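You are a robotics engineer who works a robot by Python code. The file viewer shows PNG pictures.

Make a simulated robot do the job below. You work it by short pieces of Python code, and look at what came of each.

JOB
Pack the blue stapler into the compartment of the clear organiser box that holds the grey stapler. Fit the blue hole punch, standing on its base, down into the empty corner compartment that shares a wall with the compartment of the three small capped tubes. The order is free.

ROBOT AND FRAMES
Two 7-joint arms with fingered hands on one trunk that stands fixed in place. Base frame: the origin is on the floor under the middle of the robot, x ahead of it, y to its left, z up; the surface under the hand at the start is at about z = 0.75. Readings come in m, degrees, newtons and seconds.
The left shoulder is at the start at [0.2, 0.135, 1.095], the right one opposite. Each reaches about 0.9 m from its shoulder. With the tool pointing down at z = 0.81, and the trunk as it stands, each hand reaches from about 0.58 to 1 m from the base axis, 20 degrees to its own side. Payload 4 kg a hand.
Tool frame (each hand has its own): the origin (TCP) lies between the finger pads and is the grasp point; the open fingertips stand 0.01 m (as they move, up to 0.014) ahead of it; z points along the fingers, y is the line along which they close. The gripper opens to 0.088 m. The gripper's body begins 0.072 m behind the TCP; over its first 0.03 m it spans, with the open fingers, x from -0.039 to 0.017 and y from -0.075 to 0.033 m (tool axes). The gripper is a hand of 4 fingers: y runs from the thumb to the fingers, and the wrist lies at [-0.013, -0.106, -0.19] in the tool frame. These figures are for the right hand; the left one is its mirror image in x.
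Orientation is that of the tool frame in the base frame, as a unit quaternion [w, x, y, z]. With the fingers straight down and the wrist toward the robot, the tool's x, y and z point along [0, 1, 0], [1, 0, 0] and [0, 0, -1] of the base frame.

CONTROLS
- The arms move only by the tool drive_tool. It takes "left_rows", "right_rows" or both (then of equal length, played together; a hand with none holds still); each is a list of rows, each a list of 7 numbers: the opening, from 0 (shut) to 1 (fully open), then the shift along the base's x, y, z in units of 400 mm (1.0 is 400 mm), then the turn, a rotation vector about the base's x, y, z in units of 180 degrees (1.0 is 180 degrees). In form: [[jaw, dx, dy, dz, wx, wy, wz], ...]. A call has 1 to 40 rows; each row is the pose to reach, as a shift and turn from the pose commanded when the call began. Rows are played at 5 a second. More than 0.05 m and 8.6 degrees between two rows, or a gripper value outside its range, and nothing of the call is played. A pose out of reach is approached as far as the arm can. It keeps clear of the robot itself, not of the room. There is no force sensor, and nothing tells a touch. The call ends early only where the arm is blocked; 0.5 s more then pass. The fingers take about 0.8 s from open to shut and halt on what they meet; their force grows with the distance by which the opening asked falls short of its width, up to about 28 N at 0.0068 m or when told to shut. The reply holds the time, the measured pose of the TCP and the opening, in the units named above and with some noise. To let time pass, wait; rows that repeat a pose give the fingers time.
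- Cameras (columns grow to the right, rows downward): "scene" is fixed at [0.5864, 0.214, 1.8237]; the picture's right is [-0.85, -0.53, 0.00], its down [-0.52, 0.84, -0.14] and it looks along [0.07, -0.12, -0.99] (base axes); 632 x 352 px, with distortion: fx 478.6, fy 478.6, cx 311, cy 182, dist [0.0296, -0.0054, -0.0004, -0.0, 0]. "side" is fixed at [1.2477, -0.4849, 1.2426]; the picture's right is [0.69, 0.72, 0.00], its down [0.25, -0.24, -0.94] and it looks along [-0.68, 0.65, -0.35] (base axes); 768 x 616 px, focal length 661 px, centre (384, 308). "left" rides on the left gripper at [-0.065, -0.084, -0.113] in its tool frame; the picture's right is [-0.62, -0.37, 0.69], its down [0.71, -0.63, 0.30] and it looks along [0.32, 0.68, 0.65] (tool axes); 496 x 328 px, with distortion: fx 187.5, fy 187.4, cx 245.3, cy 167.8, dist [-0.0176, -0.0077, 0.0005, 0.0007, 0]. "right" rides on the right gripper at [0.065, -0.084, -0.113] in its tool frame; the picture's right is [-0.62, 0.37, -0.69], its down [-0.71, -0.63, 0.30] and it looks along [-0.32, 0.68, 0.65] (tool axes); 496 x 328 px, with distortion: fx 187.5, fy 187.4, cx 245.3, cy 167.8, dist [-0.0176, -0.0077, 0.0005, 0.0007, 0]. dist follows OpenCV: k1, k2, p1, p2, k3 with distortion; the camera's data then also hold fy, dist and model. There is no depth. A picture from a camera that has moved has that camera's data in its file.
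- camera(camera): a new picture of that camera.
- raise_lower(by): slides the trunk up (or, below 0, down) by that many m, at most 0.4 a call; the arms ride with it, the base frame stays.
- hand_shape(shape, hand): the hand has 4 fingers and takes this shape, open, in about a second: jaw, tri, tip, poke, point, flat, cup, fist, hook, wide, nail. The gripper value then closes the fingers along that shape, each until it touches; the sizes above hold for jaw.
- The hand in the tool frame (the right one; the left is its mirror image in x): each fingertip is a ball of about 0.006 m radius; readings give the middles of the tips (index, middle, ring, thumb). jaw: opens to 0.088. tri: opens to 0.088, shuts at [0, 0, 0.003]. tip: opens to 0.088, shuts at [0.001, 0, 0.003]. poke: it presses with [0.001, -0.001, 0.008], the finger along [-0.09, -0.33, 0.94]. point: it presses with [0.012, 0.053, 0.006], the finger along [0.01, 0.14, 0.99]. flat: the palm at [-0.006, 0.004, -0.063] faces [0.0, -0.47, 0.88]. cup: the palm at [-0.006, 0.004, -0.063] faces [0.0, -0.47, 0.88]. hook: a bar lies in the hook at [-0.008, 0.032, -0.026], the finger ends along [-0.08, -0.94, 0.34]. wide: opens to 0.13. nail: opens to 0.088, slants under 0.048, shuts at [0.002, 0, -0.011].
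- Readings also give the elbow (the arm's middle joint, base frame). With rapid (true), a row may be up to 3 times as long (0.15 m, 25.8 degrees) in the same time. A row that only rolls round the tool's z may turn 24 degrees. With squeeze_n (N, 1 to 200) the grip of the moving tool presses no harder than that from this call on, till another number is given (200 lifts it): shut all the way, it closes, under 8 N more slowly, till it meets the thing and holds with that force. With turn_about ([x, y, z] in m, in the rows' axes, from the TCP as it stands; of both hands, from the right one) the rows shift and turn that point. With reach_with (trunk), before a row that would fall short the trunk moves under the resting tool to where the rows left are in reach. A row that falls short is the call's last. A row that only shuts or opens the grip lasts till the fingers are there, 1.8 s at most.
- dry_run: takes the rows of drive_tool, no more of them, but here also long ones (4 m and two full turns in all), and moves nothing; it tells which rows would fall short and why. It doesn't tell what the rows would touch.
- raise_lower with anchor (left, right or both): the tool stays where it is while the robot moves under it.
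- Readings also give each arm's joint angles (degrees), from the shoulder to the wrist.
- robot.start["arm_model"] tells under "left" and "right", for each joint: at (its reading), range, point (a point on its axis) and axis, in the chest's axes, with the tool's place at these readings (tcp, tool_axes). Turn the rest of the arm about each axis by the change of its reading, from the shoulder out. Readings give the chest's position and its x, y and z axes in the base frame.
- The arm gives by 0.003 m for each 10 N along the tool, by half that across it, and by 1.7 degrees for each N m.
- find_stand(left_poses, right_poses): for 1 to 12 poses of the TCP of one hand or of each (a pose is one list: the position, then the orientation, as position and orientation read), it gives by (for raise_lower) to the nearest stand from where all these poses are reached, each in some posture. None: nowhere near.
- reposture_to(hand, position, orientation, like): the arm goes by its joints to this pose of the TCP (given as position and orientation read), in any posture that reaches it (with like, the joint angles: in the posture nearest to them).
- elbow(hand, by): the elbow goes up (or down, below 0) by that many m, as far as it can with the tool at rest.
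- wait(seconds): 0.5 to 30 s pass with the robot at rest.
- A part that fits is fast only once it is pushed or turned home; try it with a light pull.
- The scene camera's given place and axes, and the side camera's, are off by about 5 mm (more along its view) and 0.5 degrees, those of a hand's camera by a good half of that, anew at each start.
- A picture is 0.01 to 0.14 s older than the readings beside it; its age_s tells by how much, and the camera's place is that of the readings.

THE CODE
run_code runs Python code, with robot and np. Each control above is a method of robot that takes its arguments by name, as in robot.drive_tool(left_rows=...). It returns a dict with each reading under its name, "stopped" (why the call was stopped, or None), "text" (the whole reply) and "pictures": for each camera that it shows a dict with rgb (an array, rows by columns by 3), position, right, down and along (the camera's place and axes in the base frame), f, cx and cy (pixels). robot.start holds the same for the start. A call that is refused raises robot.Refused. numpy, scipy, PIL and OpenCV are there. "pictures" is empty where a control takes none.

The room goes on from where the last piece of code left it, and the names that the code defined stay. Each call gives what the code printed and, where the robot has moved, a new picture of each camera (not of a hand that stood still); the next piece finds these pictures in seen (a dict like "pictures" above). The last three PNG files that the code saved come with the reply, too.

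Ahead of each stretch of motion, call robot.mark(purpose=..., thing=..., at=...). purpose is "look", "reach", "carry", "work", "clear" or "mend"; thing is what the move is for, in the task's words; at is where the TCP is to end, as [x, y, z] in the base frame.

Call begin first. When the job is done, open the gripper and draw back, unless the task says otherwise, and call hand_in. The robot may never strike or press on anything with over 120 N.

Request:
begin()

```text
The code runs in /workdir/runs/start0.
clock: 0.0
left_position: [0.539, 0.3565, 1.1574]
left_orientation: [0.0, 0.707, 0.707, -0.001]
left_width: 0.0875
left_shape: jaw
left_fingertips: [[-0.0046, 0.0487, 0.0022], [0.0082, 0.0503, 0.0028], [0.023, 0.0496, 0.0004], [-0.0007, -0.05, 0.0006]]
left_joint angles: [39.3, -1.6, -5.9, 117.9, 38.7, 42.7, -69.4]
left_elbow: [0.2188, 0.154, 1.4574]
right_position: [0.6402, -0.1131, 1.0582]
right_orientation: [0.0, 0.707, 0.707, 0.0]
right_width: 0.0876
right_shape: jaw
right_fingertips: [[0.0045, 0.0487, 0.0016], [-0.0093, 0.0503, 0.0031], [-0.0227, 0.0498, 0.0], [-0.0001, -0.0504, 0.0003]]
right_joint angles: [-37.1, 8.9, -38.4, 127.7, 32.0, 9.5, -29.0]
right_elbow: [0.2822, -0.1041, 1.4469]
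trunk travel left (down, up): [-0.55, 0.22]
chest position: [0.2009, -0.0002, 1.0943]
chest axes: [[1.0, -0.0002, -0.0012], [0.0002, 1.0, -0.0002], [0.0012, 0.0002, 1.0]]
at 0 s; pictures: scene, right, left, side
```

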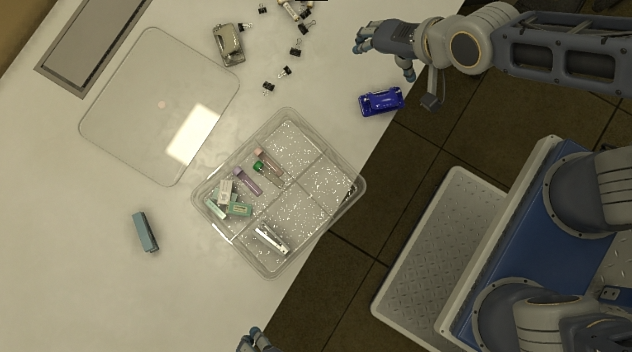

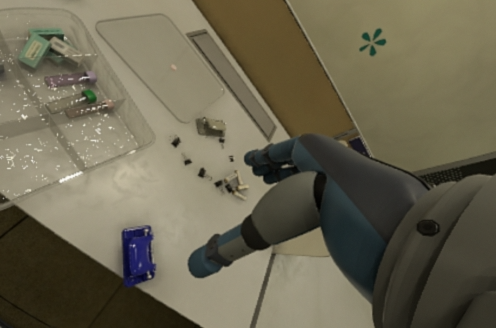

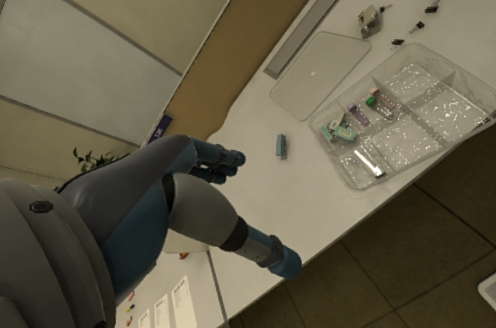

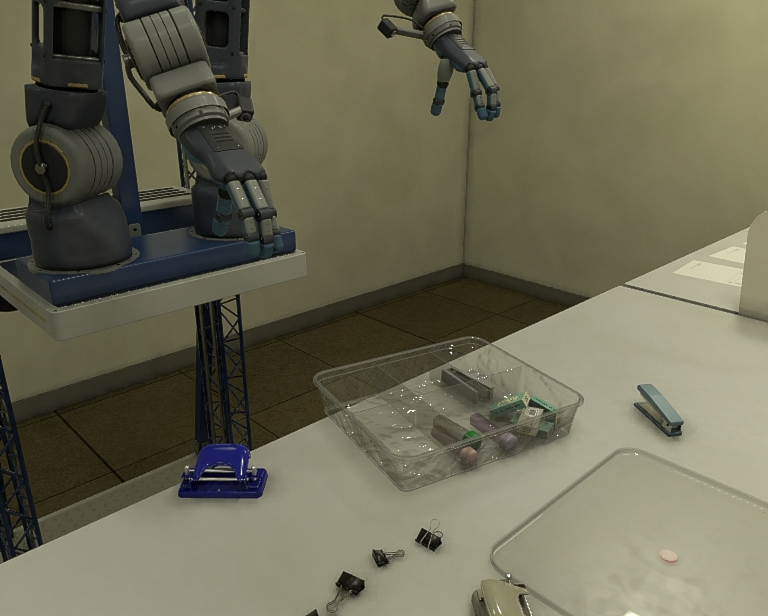

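```python
import cv2, numpy as np
from PIL import Image
S=robot.start
print(S.keys())
P=S['pictures']
for k,v in P.items():
    print(k,{a:(b if a!='rgb' else b.shape) for a,b in v.items()})
def crop(pic,box,scale,name,grid=True):
    x0,y0,x1,y1=box
    im=pic['rgb'][y0:y1,x0:x1]
    im=cv2.resize(im,None,fx=scale,fy=scale,interpolation=cv2.INTER_CUBIC).copy()
    if grid:
        step=10 if scale>=6 else 20
        for x in range((x0//step+1)*step,x1,step):
            X=int((x-x0+0.5)*scale)
            cv2.line(im,(X,0),(X,8),(255,255,0),1)
            cv2.putText(im,str(x),(X-12,20),cv2.FONT_HERSHEY_SIMPLEX,0.35,(255,255,0),1)
        for y in range((y0//step+1)*step,y1,step):
            Y=int((y-y0+0.5)*scale)
            cv2.line(im,(0,Y),(8,Y),(255,255,0),1)
            cv2.putText(im,str(y),(10,Y+4),cv2.FONT_HERSHEY_SIMPLEX,0.35,(255,255,0),1)
    Image.fromarray(im).save(name)
crop(P['scene'],(180,90,380,290),6,'a.png')
crop(P['side'],(300,320,600,510),4,'b.png')
crop(P['right'],(0,0,200,220),5,'c.png')
print(S['arm_model'])
```

```text
dict_keys(['stopped', 'text', 'clock', 'left_position', 'left_orientation', 'left_width', 'left_shape', 'left_fingertips', 'left_joint angles', 'left_elbow', 'right_position', 'right_orientation', 'right_width', 'right_shape', 'right_fingertips', 'right_joint angles', 'right_elbow', 'trunk travel left (down, up)', 'chest position', 'chest axes', 'pictures', 'arm_model'])
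scene {'position': array([0.5864, 0.214 , 1.8237]), 'right': array([-0.8485, -0.5292,  0.    ]), 'down': array([-0.5241,  0.8404, -0.1381]), 'along': array([ 0.0731, -0.1172, -0.9904]), 'f': 478.6, 'cx': 311.0, 'cy': 182.0, 'fy': 478.6, 'dist': array([ 0.0296, -0.0054, -0.0004, -0.    ,  0.    ]), 'model': 'radial', 'age_s': 0.036, 'rgb': (352, 632, 3)}
right {'position': array([ 0.556 , -0.0479,  1.1715]), 'right': array([ 0.3701, -0.6212,  0.6907]), 'down': array([-0.6311, -0.7137, -0.3038]), 'along': array([ 0.6817, -0.3234, -0.6562]), 'f': 187.5, 'cx': 245.3, 'cy': 167.8, 'fy': 187.4, 'dist': array([-0.0176, -0.0077,  0.0005,  0.0007,  0.    ]), 'model': 'radial', 'age_s': 0.017, 'rgb': (328, 496, 3)}
left {'position': array([0.4553, 0.291 , 1.2707]), 'right': array([-0.3671, -0.6207, -0.6928]), 'down': array([-0.6306,  0.7136, -0.3052]), 'along': array([ 0.6838,  0.3248, -0.6534]), 'f': 187.5, 'cx': 245.3, 'cy': 167.8, 'fy': 187.4, 'dist': array([-0.0176, -0.0077,  0.0005,  0.0007,  0.    ]), 'model': 'radial', 'age_s': 0.014, 'rgb': (328, 496, 3)}
side {'position': array([ 1.2477, -0.4849,  1.2426]), 'right': array([0.6902, 0.7236, 0.    ]), 'down': array([ 0.2547, -0.2429, -0.936 ]), 'along': array([-0.6774,  0.646 , -0.3519]), 'f': 660.7, 'cx': 384.0, 'cy': 308.0, 'age_s': 0.078, 'rgb': (616, 768, 3)}
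{'left': {'at': [39.29, -1.62, -5.86, 117.92, 38.75, 42.7, -69.38], 'range': [[-124.0, 124.0], [-84.0, 118.0], [-147.0, 147.0], [2.0, 147.0], [-164.0, 164.0], [-115.0, 115.0], [-172.0, 172.0]], 'point': [[-0.0011, 0.1348, -0.1495], [-0.0013, 0.1348, 0.0005], [-0.0038, 0.1329, 0.1086], [0.0164, 0.1545, 0.3619], [0.0927, 0.2311, 0.3498], [0.2304, 0.369, 0.2537], [0.2726, 0.369, 0.1978]], 'axis': [[-0.0012, -0.0002, 1.0], [-0.6333, 0.7739, -0.0006], [0.0231, 0.0181, -0.9996], [-0.7089, 0.7053, -0.0036], [-0.6337, -0.6346, 0.4423], [-0.7467, 0.3524, -0.5641], [-0.6028, 0.0, 0.7979]], 'slides': [False, False, False, False, False, False, False], 'tcp': [0.3366, 0.3564, 0.064], 'tool_axes': [[0.0002, 1.0, 0.0001], [1.0, -0.0002, 0.0012], [0.0012, 0.0001, -1.0]]}, 'right': {'at': [-37.09, 8.91, -38.43, 127.69, 31.95, 9.54, -29.02], 'range': [[-124.0, 124.0], [-84.0, 118.0], [-147.0, 147.0], [2.0, 147.0], [-164.0, 164.0], [-115.0, 115.0], [-172.0, 172.0]], 'point': [[-0.0011, -0.1352, -0.1495], [-0.0013, -0.1352, 0.0005], [0.0119, -0.1251, 0.1073], [0.0795, -0.1026, 0.3522], [0.1782, -0.1087, 0.3069], [0.3326, -0.1261, 0.1549], [0.3748, -0.1261, 0.0991]], 'axis': [[0.0012, 0.0002, -1.0], [-0.6031, 0.7977, -0.0006], [0.1224, 0.0933, 0.9881], [0.0174, 0.9952, -0.0961], [0.7104, -0.08, -0.6992], [0.3872, 0.8741, 0.2934], [0.6031, 0.0006, -0.7976]], 'slides': [False, False, False, False, False, False, False], 'tcp': [0.4388, -0.1134, -0.0347], 'tool_axes': [[0.0002, 1.0, 0.0009], [1.0, -0.0002, 0.0017], [0.0017, 0.0009, -1.0]]}}
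at 0 s; pictures: a.png, b.png, c.png
```

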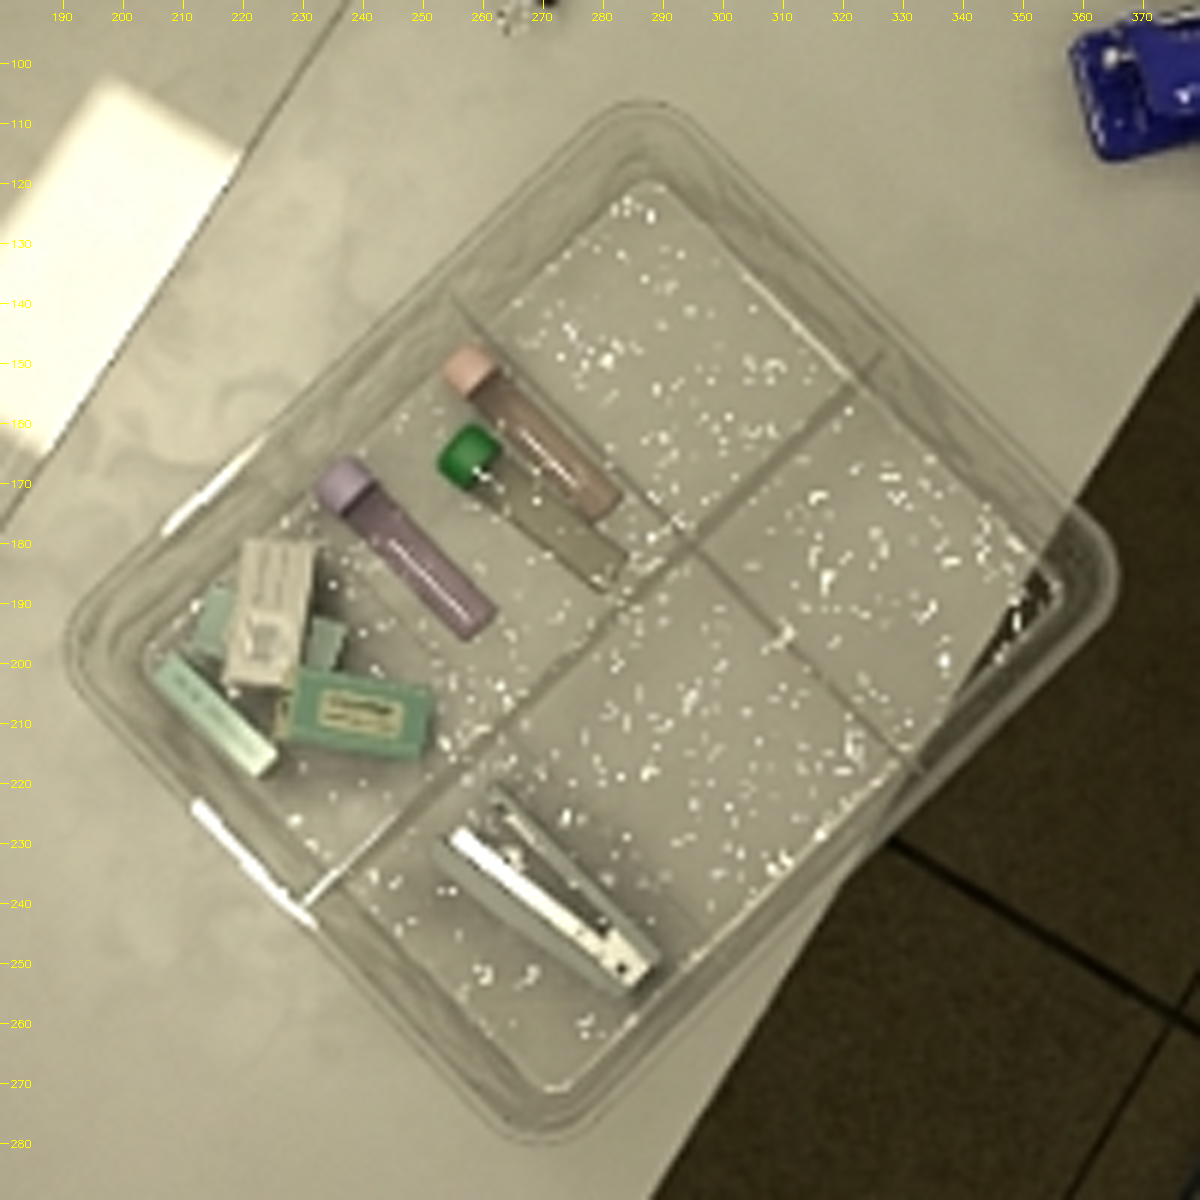

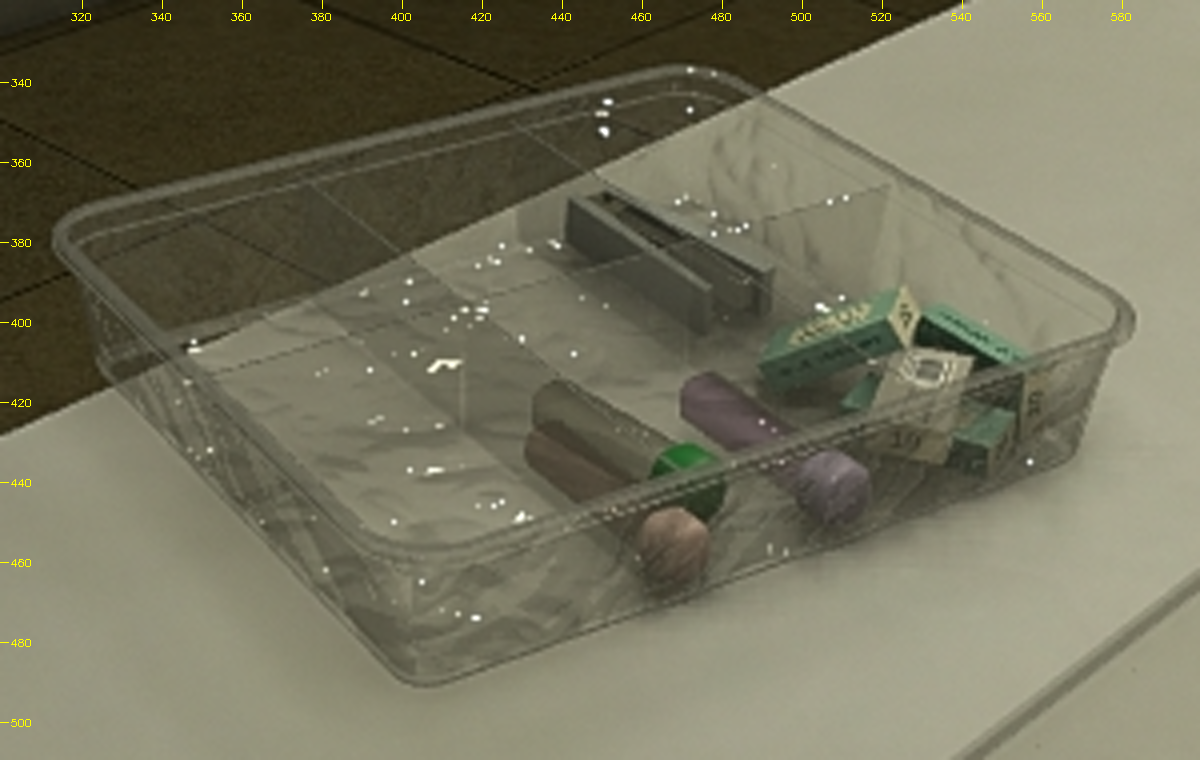

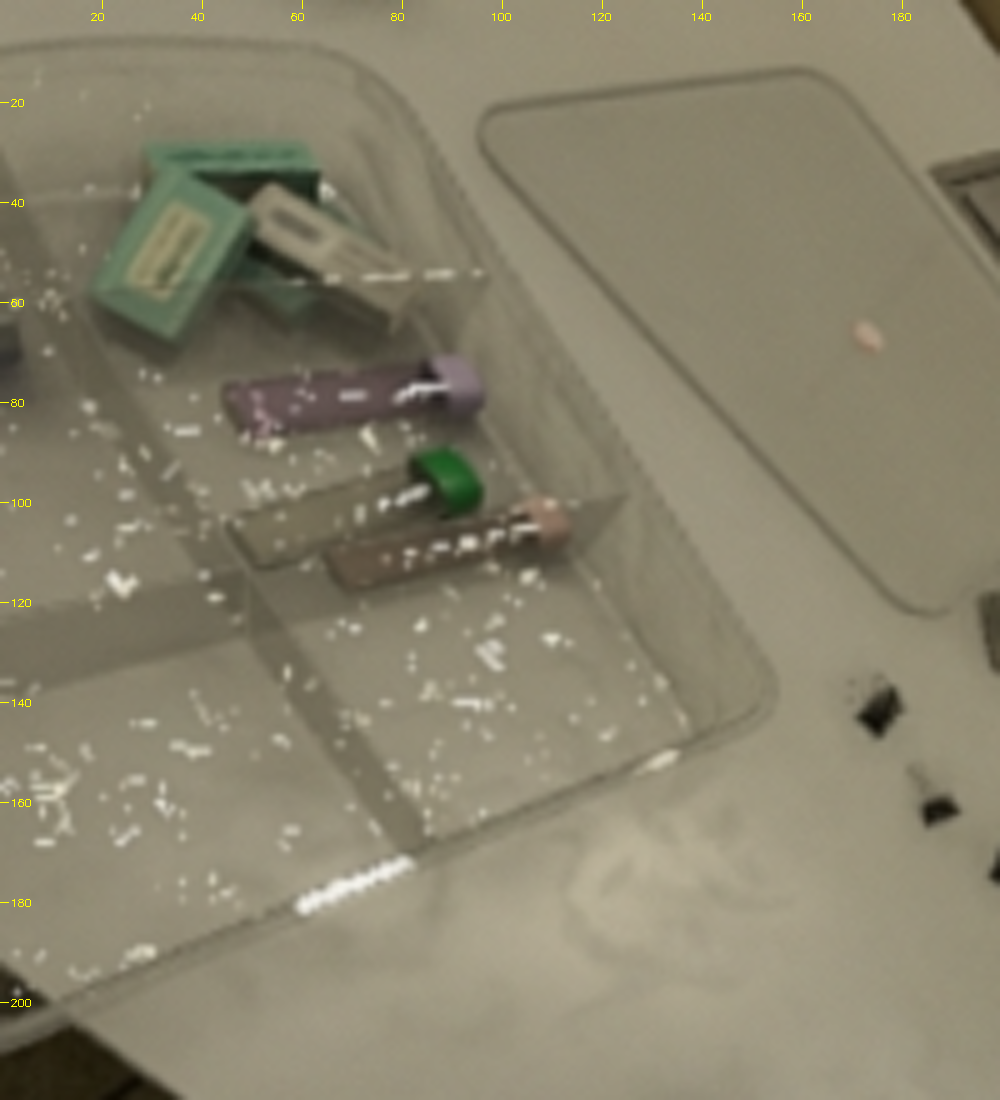

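```python
def avgpic(cam,n=8):
    L=[robot.camera(camera=cam)['pictures'][cam] for i in range(n)]
    p=dict(L[-1]); p['rgb']=np.clip(np.mean([l['rgb'].astype(float) for l in L],axis=0)+0.5,0,255).astype(np.uint8)
    for k in ['position','right','down','along']:
        p[k]=np.mean([l[k] for l in L],axis=0)
    return p
A0={c:avgpic(c) for c in ['scene','side','left','right']}
def K(p): return np.array([[p['f'],0,p['cx']],[0,p.get('fy',p['f']),p['cy']],[0,0,1.]])
def Rm(p):
    R=np.array([p['right'],p['down'],p['along']]); u,s,vt=np.linalg.svd(R); return u@vt
def ray(p,uv):
    d=p.get('dist',None); d=np.zeros(5) if d is None else np.array(d)
    n=cv2.undistortPoints(np.array([[uv]],float),K(p),d)[0,0]
    v=Rm(p).T@np.array([n[0],n[1],1]); return v/np.linalg.norm(v)
def onz(p,uv,z):
    r=ray(p,uv); o=np.array(p['position']); return o+r*(z-o[2])/r[2]
def proj(p,X):
    X=np.atleast_2d(np.array(X,float)); d=p.get('dist',None); d=np.zeros(5) if d is None else np.array(d)
    c=(X-np.array(p['position']))@Rm(p).T
    return cv2.projectPoints(c,np.zeros(3),np.zeros(3),K(p),d)[0][:,0]
def tri(obs):
    Aa=np.zeros((3,3));b=np.zeros(3)
    for p,uv in obs:
        r=ray(p,uv);M=np.eye(3)-np.outer(r,r);Aa+=M;b+=M@np.array(p['position'])
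    X=np.linalg.solve(Aa,b)
    return X,[np.round(proj(p,X)[0]-uv,1) for p,uv in obs]
def mont(items,name):
    ims=[]
    for pic,box,sc in items:
        crop(pic,box,sc,'/tmp/t.png'); ims.append(np.array(Image.open('/tmp/t.png')))
    H=max(i.shape[0] for i in ims)
    Image.fromarray(np.hstack([np.pad(i,((0,H-i.shape[0]),(0,4),(0,0))) for i in ims])).save(name)
mont([(A0['scene'],(350,75,415,130),10),(A0['side'],(170,430,280,510),7)],'a.png')
mont([(A0['scene'],(120,200,175,265),10),(A0['side'],(620,370,700,450),8)],'b.png')
mont([(A0['right'],(110,215,170,295),8),(A0['left'],(265,125,300,170),12)],'c.png')
```

```text
at 0 s; pictures: b.png, t.png, c.png
```

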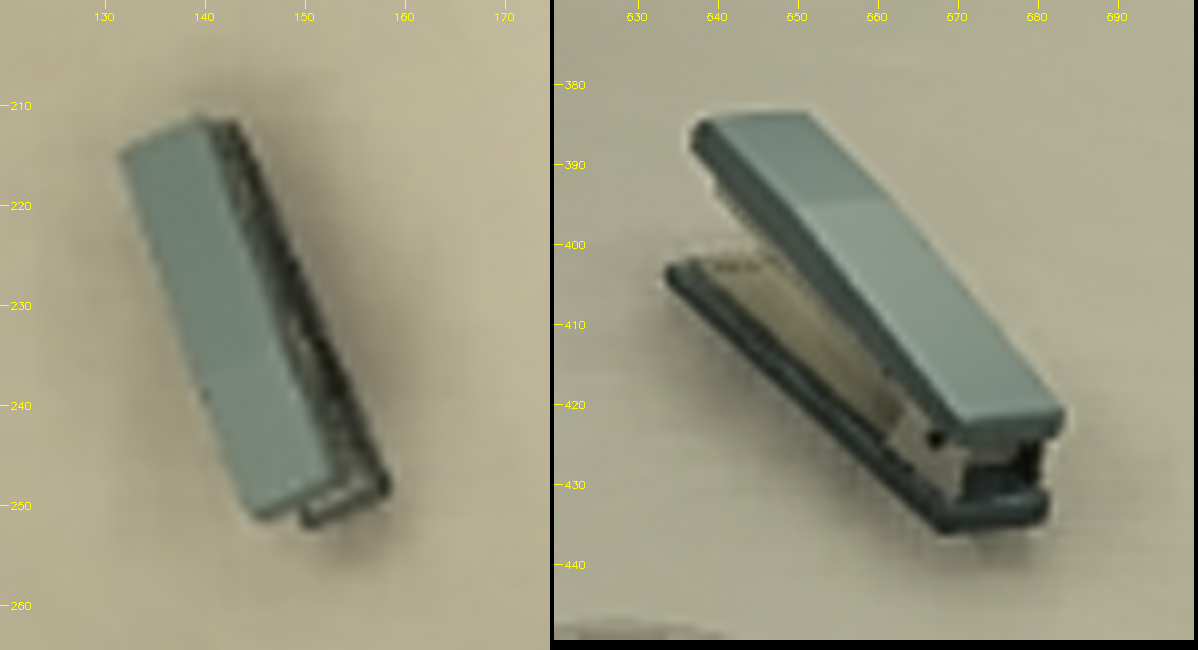

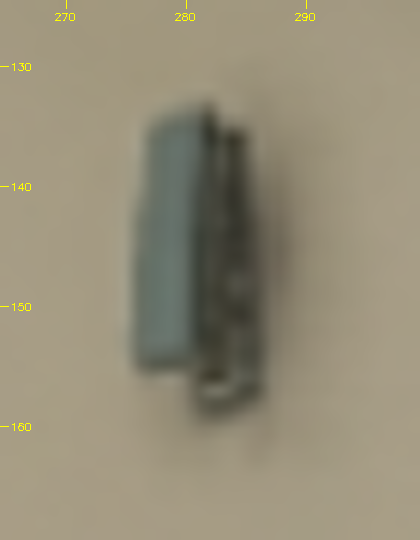

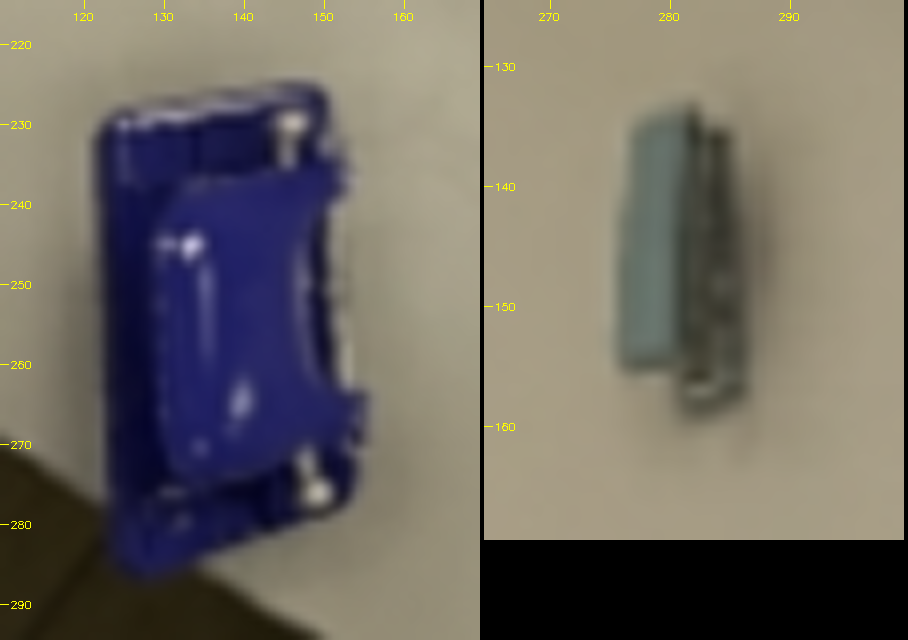

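View /workdir/runs/start0/a.png

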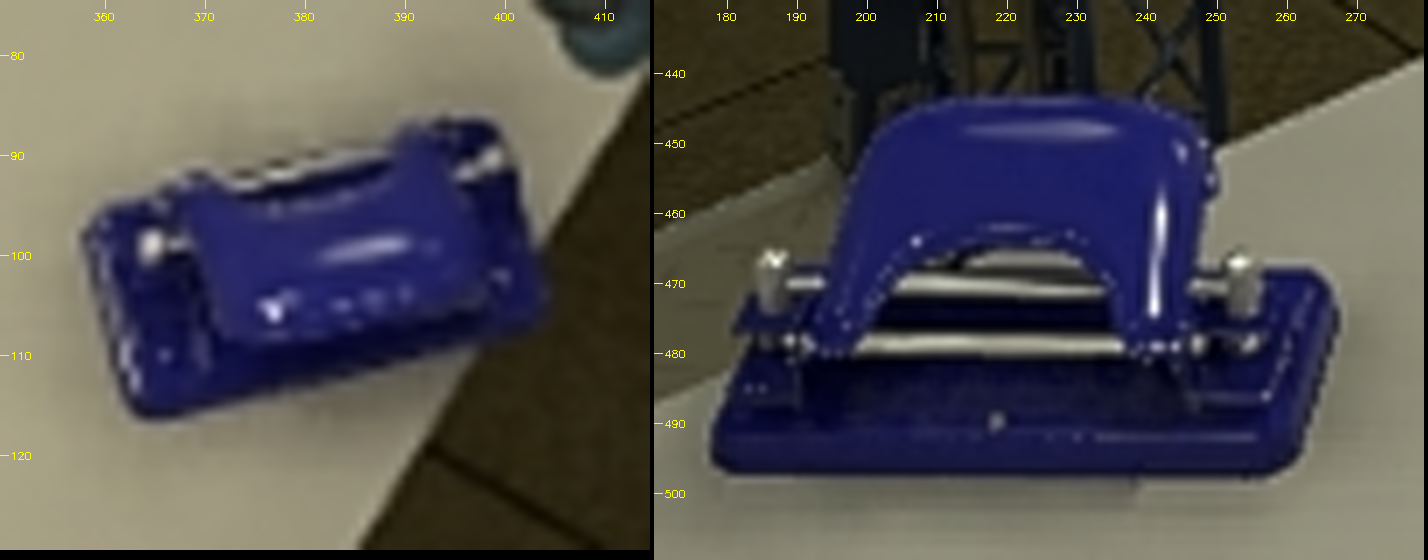

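```python
def crop_arr(pic,box,scale,grid=True,enh=None):
    x0,y0,x1,y1=box
    im=pic['rgb'][y0:y1,x0:x1]
    if enh is not None:
        lo,hi=enh
        im=np.clip((im.astype(float)-lo)/(hi-lo)*255,0,255).astype(np.uint8)
    im=cv2.resize(im,None,fx=scale,fy=scale,interpolation=cv2.INTER_CUBIC).copy()
    if grid:
        step=10 if scale>=5 else 20
        for x in range((x0//step+1)*step,x1,step):
            X=int((x-x0+0.5)*scale)
            cv2.line(im,(X,0),(X,8),(255,255,0),1)
            cv2.putText(im,str(x),(X-12,20),cv2.FONT_HERSHEY_SIMPLEX,0.35,(255,255,0),1)
        for y in range((y0//step+1)*step,y1,step):
            Y=int((y-y0+0.5)*scale)
            cv2.line(im,(0,Y),(8,Y),(255,255,0),1)
            cv2.putText(im,str(y),(10,Y+4),cv2.FONT_HERSHEY_SIMPLEX,0.35,(255,255,0),1)
    return im
def save(im,name): Image.fromarray(im).save(name)
def hcat(ims):
    H=max(i.shape[0] for i in ims)
    return np.hstack([np.pad(i,((0,H-i.shape[0]),(0,4),(0,0))) for i in ims])
save(crop_arr(A0['scene'],(180,90,380,290),6,enh=(110,210)),'a.png')
save(crop_arr(A0['side'],(305,325,595,500),5,enh=(40,170)),'b.png')
save(crop_arr(A0['left'],(300,30,496,200),6,enh=(70,180)),'c.png')
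```

```text
at 0 s; pictures: a.png, b.png, c.png
```

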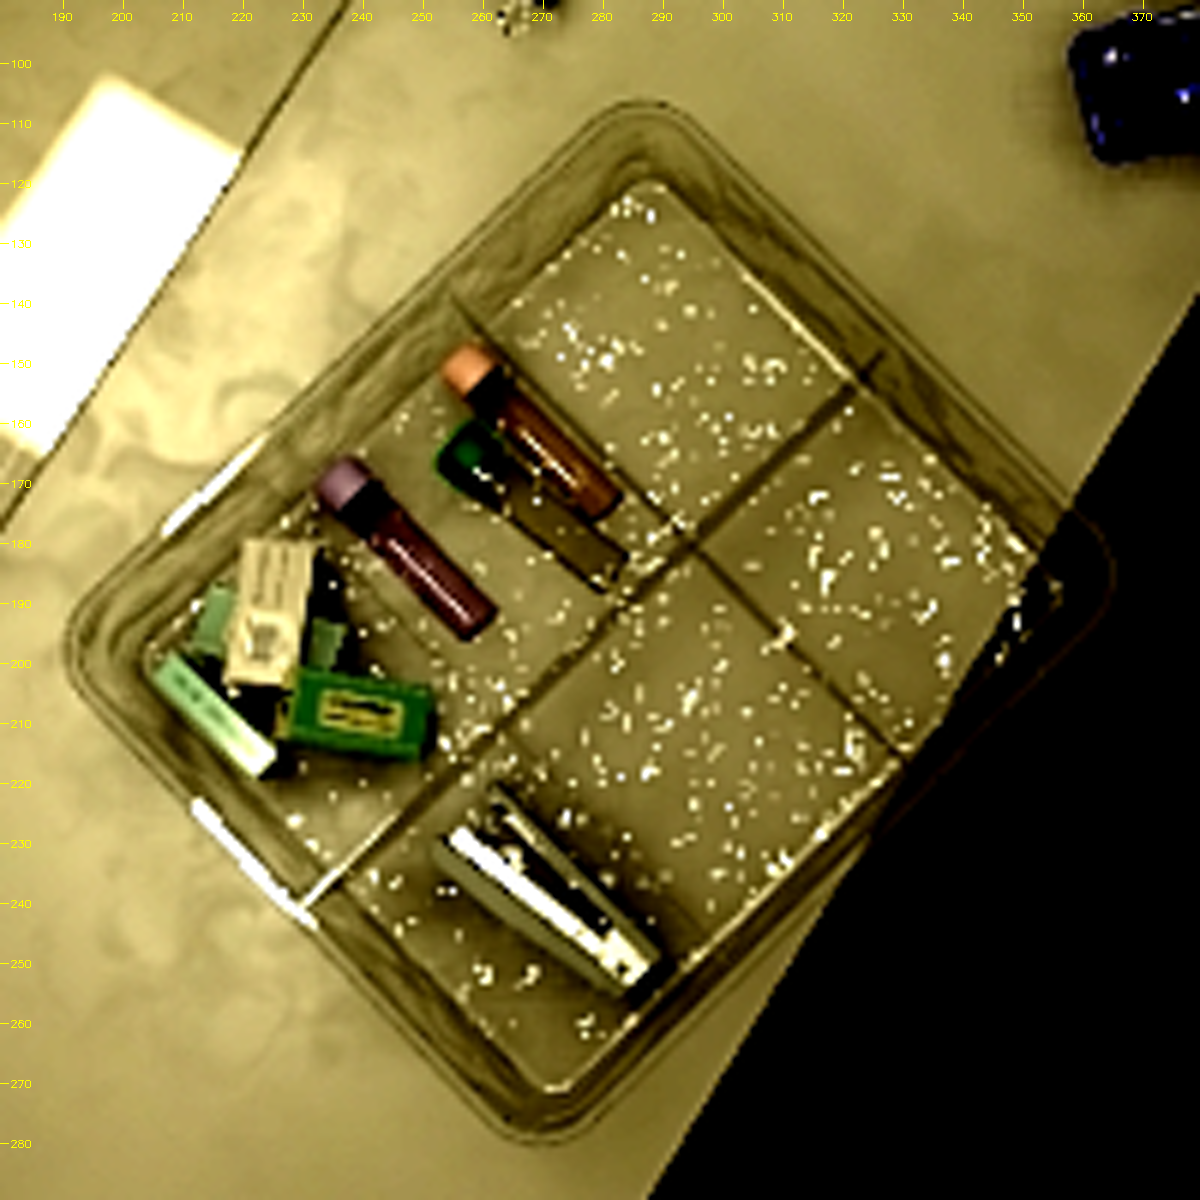

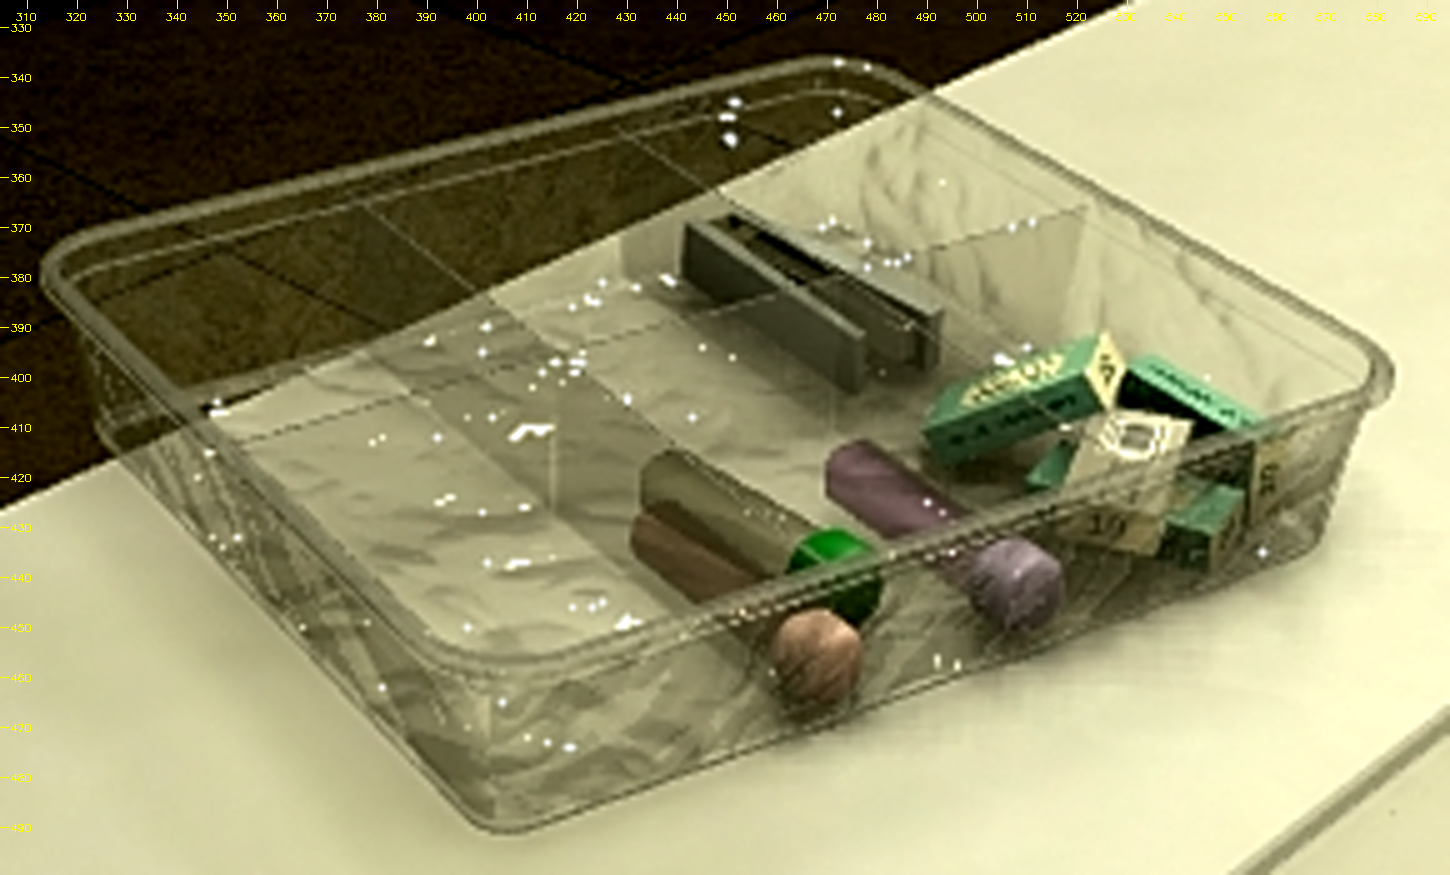

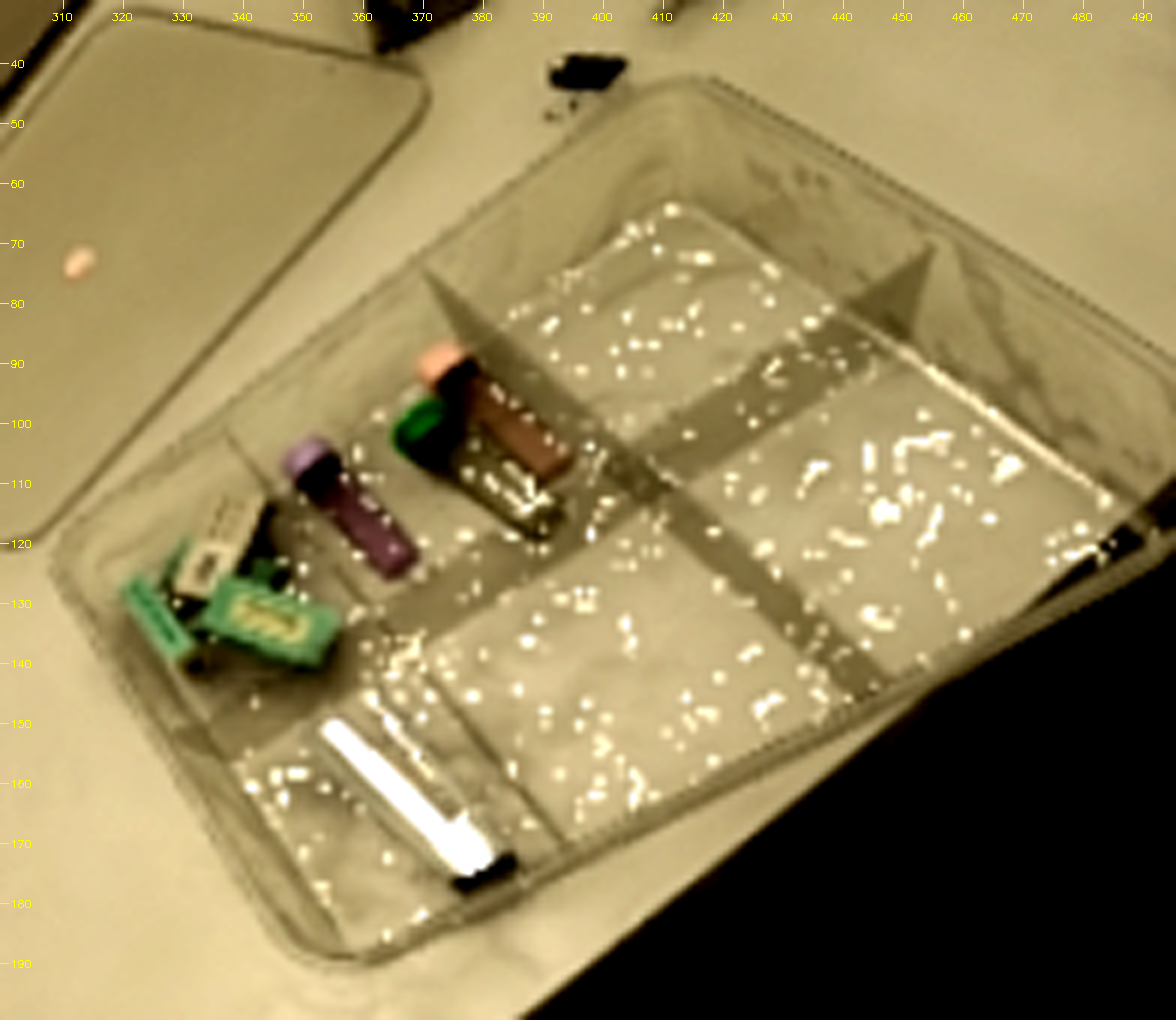

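```python
np.set_printoptions(precision=4,suppress=True,linewidth=160)
sc,sd,le,ri=A0['scene'],A0['side'],A0['left'],A0['right']
def blob(p,c,r,f):
    x0,y0=int(c[0]-r),int(c[1]-r)
    im=p['rgb'][y0:y0+2*r+1,x0:x0+2*r+1].astype(float)
    w=f(im); w=np.clip(w-np.median(w)-0.3*(w.max()-np.median(w)),0,None)
    yy,xx=np.mgrid[:w.shape[0],:w.shape[1]]
    return np.array([x0+(w*xx).sum()/w.sum(),y0+(w*yy).sum()/w.sum()])
f=lambda im:im[...,0]
pink=[blob(sc,(161,104),8,f),blob(sd,(668,556),15,f),blob(le,(313,73),6,f),blob(ri,(173,67),7,f)]
print(pink)
pts={'pink':dict(scene=pink[0],side=pink[1],left=pink[2],right=pink[3]),
'green':dict(scene=(258,165.5),side=(472,439.5),left=(370,101),right=(89,96)),
'peach':dict(scene=(258,151.3),side=(468,455),left=(374.5,90.5),right=(108.5,104)),
'purple':dict(scene=(237.5,170.5),side=(508,441),left=(351.5,106.5),right=(91,77)),
'D1far':dict(scene=(254.8,138.3),right=(125,98.5),left=(370.5,74)),
'Lright':dict(scene=(327,148),left=(455.5,70)),
'Lleft':dict(scene=(230,240.5),side=(522,366),left=(328.5,151.5)),
'D1near':dict(scene=(333.5,219),side=(377,365)),
'D2near':dict(side=(428.5,350.5),left=(394,170)),
'D2far':dict(right=(97,54),left=(337,101.5)),
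'pinA':dict(scene=(364.7,98.8),side=(253.3,467.5),right=(146,229.8)),
'pinB':dict(scene=(398.7,90.3),side=(186.7,467),right=(149.3,276)),
}
for k,v in pts.items():
    X,e=tri([(A0[c],np.array(u,float)) for c,u in v.items()]); print(k,X,dict(zip(v,e)))
```

```text
[array([161.1336, 104.1704]), array([668.4383, 554.6476]), array([312.4559,  73.3419]), array([173.4129,  66.5615])]
pink [1.049  0.1169 0.7566] {'scene': array([1.2, 0.8]), 'side': array([-0.6, -1. ]), 'left': array([-0.3,  1.8]), 'right': array([2.9, 0.1])}
green [0.7798 0.1215 0.7734] {'scene': array([1.2, 1.2]), 'side': array([-0.4, -0.9]), 'left': array([-0.1,  1.4]), 'right': array([ 4.5, -0.2])}
peach [0.7971 0.0934 0.7706] {'scene': array([1.7, 1.1]), 'side': array([ 0. , -1.1]), 'left': array([-1.1,  1.4]), 'right': array([3.7, 0.5])}
purple [0.8131 0.1546 0.7713] {'scene': array([1.2, 1. ]), 'side': array([-0.8, -0.5]), 'left': array([-0.5,  1.2]), 'right': array([ 3.6, -0. ])}
D1far [0.8096 0.0774 0.8126] {'scene': array([2., 1.]), 'right': array([ 3.8, -1.2]), 'left': array([-0.1,  1.7])}
Lright [0.6686 0.0108 0.811 ] {'scene': array([ 1.5, -0.3]), 'left': array([-2.2,  0.6])}
Lleft [0.7393 0.2868 0.8106] {'scene': array([ 0.9, -0.9]), 'side': array([-0.2,  0.1]), 'left': array([-1. ,  0.6])}
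D1near [0.5796 0.1363 0.8069] {'scene': array([-0.4,  0.1]), 'side': array([-0.6, -0. ])}
D2near [0.601  0.2286 0.8092] {'side': array([-0.5,  0.1]), 'left': array([-0.5,  0. ])}
D2far [0.8262 0.1705 0.8161] {'right': array([ 0.8, -0.7]), 'left': array([0.6, 0.4])}
pinA [ 0.6544 -0.1309  0.7844] {'scene': array([2., 2.]), 'side': array([2.8, 0.5]), 'right': array([ 3.5, -0.7])}
pinB [ 0.5995 -0.1882  0.7847] {'scene': array([2.2, 2. ]), 'side': array([3.1, 0.7]), 'right': array([ 3.8, -1.1])}
at 0 s; pictures: none, as the robot has not moved
```

```python
from scipy.spatial.transform import Rotation as Rot
def q2R(q): return Rot.from_quat([q[1],q[2],q[3],q[0]]).as_matrix()
def R2q(R):
    q=Rot.from_matrix(R).as_quat(); return [float(q[3]),float(q[0]),float(q[1]),float(q[2])]
def tips(st,h):
    return np.array(st[h+'_position'])+np.array(st[h+'_fingertips'])@q2R(st[h+'_orientation']).T
def over(pic,box,scale,pts3=None,rad=None,lines=None,enh=None,col=(255,0,0)):
    im=crop_arr(pic,box,scale,enh=enh)
    def T(uv): return (int(round((uv[0]-box[0]+0.5)*scale-0.5)),int(round((uv[1]-box[1]+0.5)*scale-0.5)))
    if pts3 is not None:
        for X in pts3:
            uv=proj(pic,X)[0]
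            cv2.circle(im,T(uv),2,col,-1)
            if rad:
                d=(np.array(X)-pic['position'])@np.array(pic['along'])
                cv2.circle(im,T(uv),int(rad*pic['f']/d*scale),col,1,cv2.LINE_AA)
    if lines is not None:
        for L in lines:
            L=np.array(L,float)
            for a,b in zip(L[:-1],L[1:]):
                seg=a+(b-a)*np.linspace(0,1,8)[:,None]
                if np.min((seg-pic['position'])@np.array(pic['along']))<0.01: continue
                uv=proj(pic,seg)
                if np.abs(uv).max()>3000: continue
                for u,v in zip(uv[:-1],uv[1:]): cv2.line(im,T(u),T(v),col,1,cv2.LINE_AA)
    return im
st=robot.camera(camera='scene'); print(st.keys())
tl,tr=tips(S,'left'),tips(S,'right')
print(proj(sc,tr),proj(sc,tl),proj(sd,tr),proj(sd,tl))
save(hcat([over(sc,(345,15,425,90),10,tr,0.006),over(sc,(230,315,290,352),10,tl,0.006)]),'a.png')
save(hcat([over(sd,(205,190,295,265),8,tr,0.006,enh=(0,140)),over(sd,(420,70,510,130),8,tl,0.006,enh=(0,140))]),'b.png')
save(hcat([over(ri,(175,130,310,290),5,tr,0.006,enh=(0,160)),over(le,(180,130,315,290),5,tl,0.006,enh=(0,160))]),'c.png')
```

```text
dict_keys(['stopped', 'text', 'taken', 'pictures'])
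[[360.9204  51.5102]
 [364.2661  44.7297]
 [368.8577  37.6206]
 [413.5289  79.0208]] [[255.9608 336.1972]
 [249.8244 343.8803]
 [243.971  354.3538]
 [316.7469 380.0398]] [[274.9885 250.6778]
 [264.8041 254.9113]
 [253.1962 254.387 ]
 [221.1161 233.2432]] [[481.3301 120.208 ]
 [487.3039 120.1974]
 [492.9172 118.0357]
 [435.4935 115.2482]]
at 0 s; pictures: a.png, b.png, c.png
```

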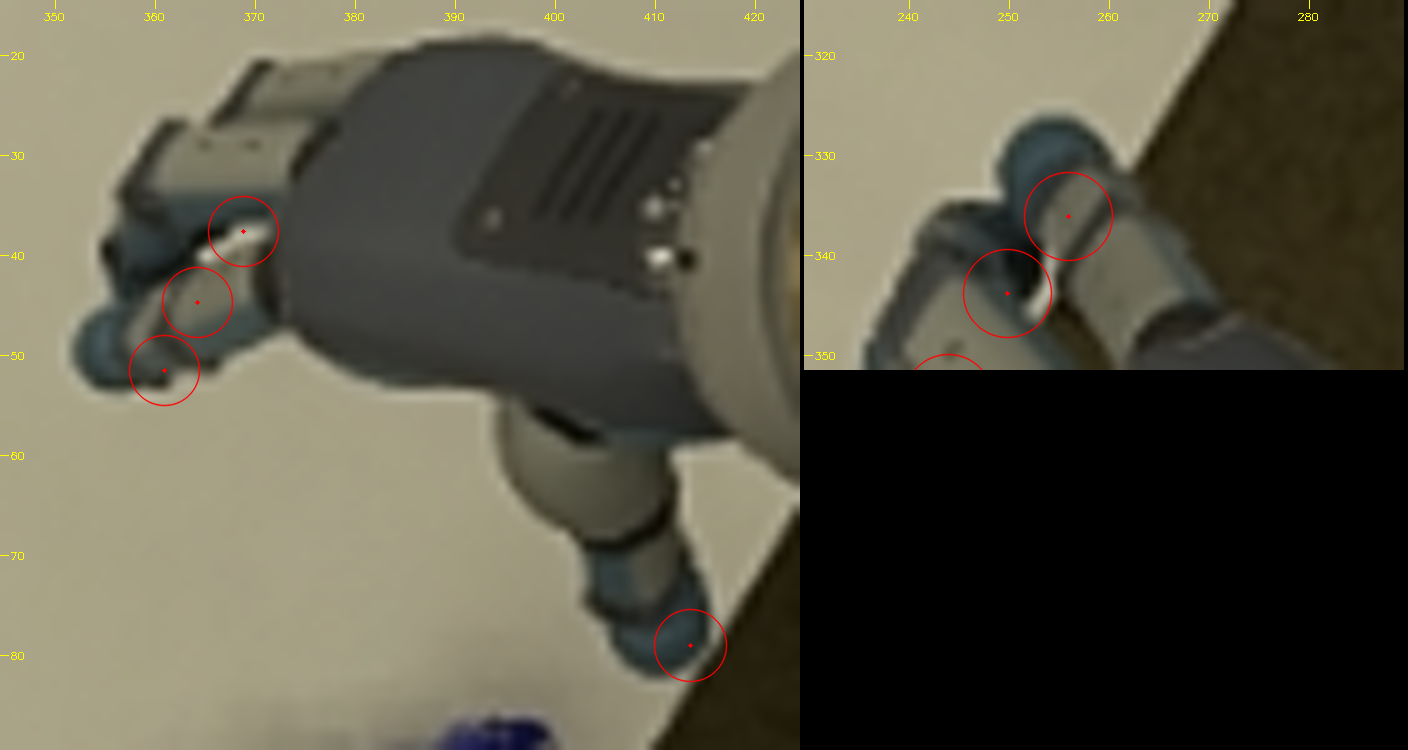

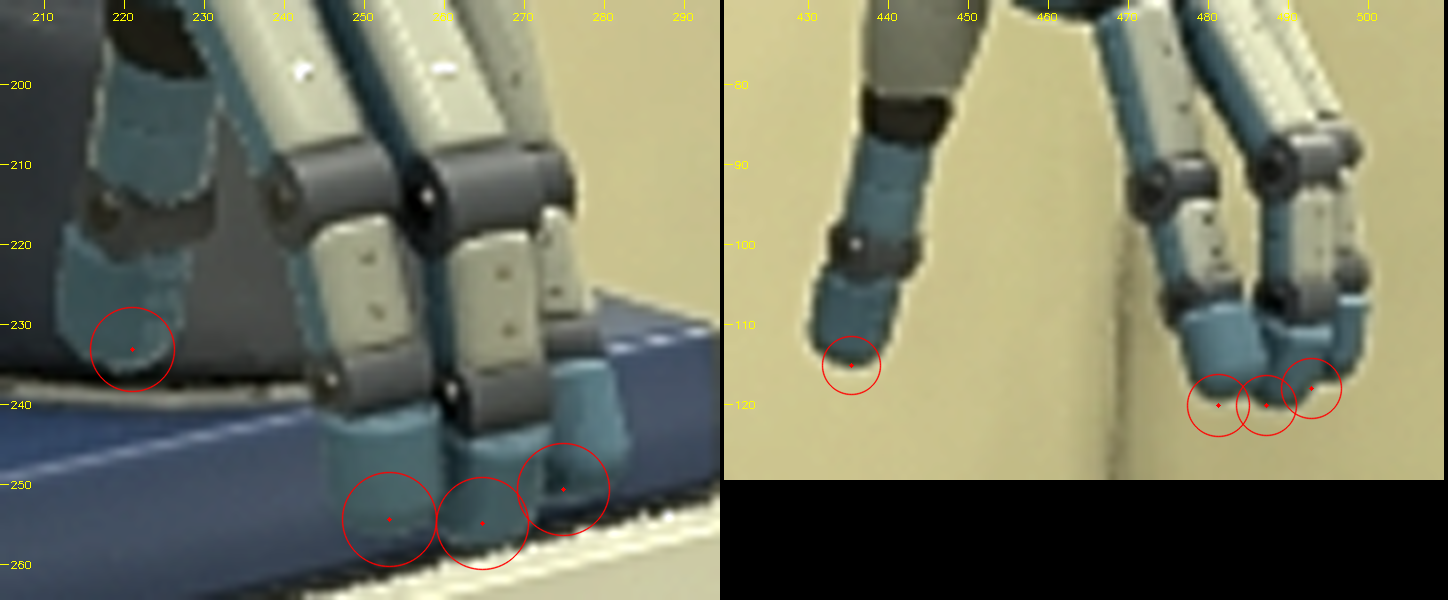

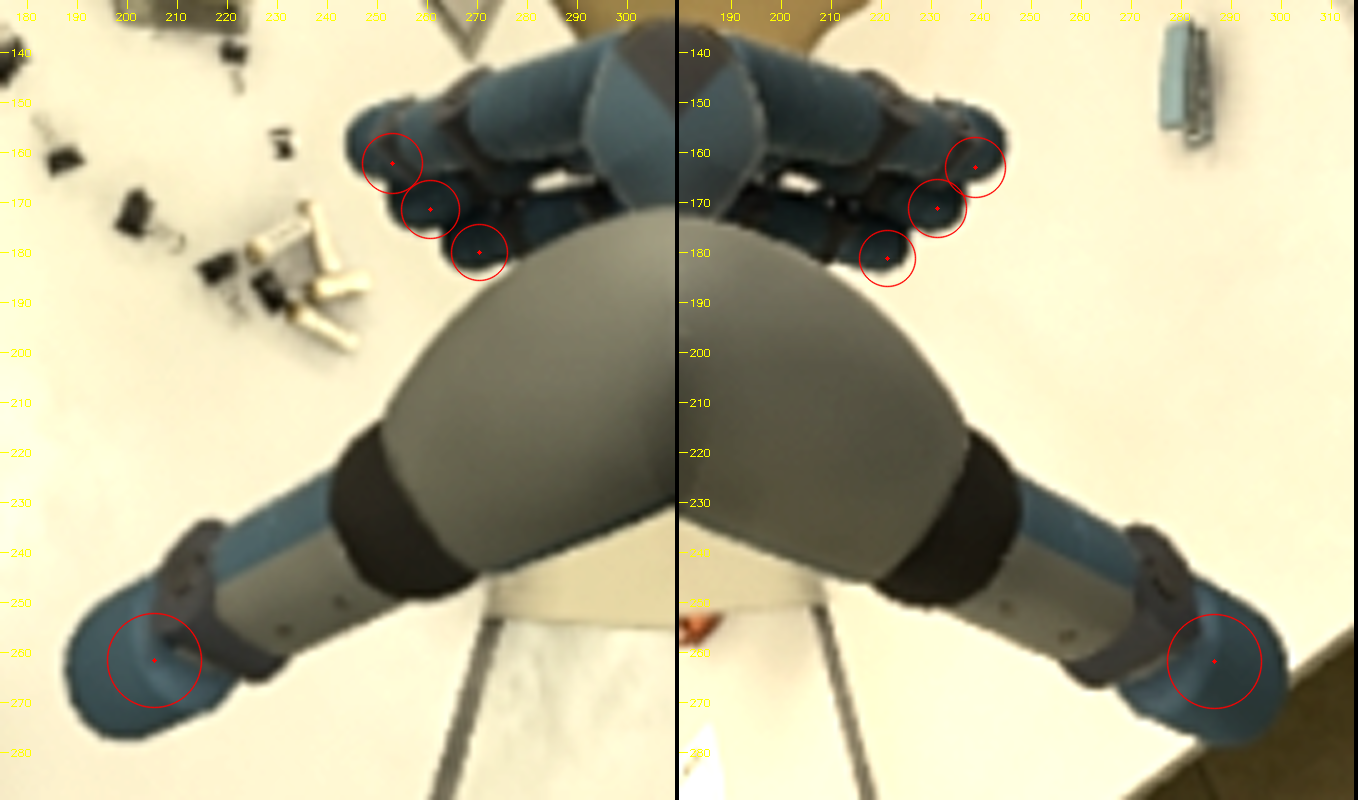

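```python
save(crop_arr(sc,(20,0,330,130),5),'a.png')
save(crop_arr(ri,(90,0,290,205),6),'b.png')
save(hcat([crop_arr(le,(255,0,445,130),5),crop_arr(sd,(295,505,540,616),4)]),'c.png')
```

```text
at 0 s; pictures: a.png, b.png, c.png
```

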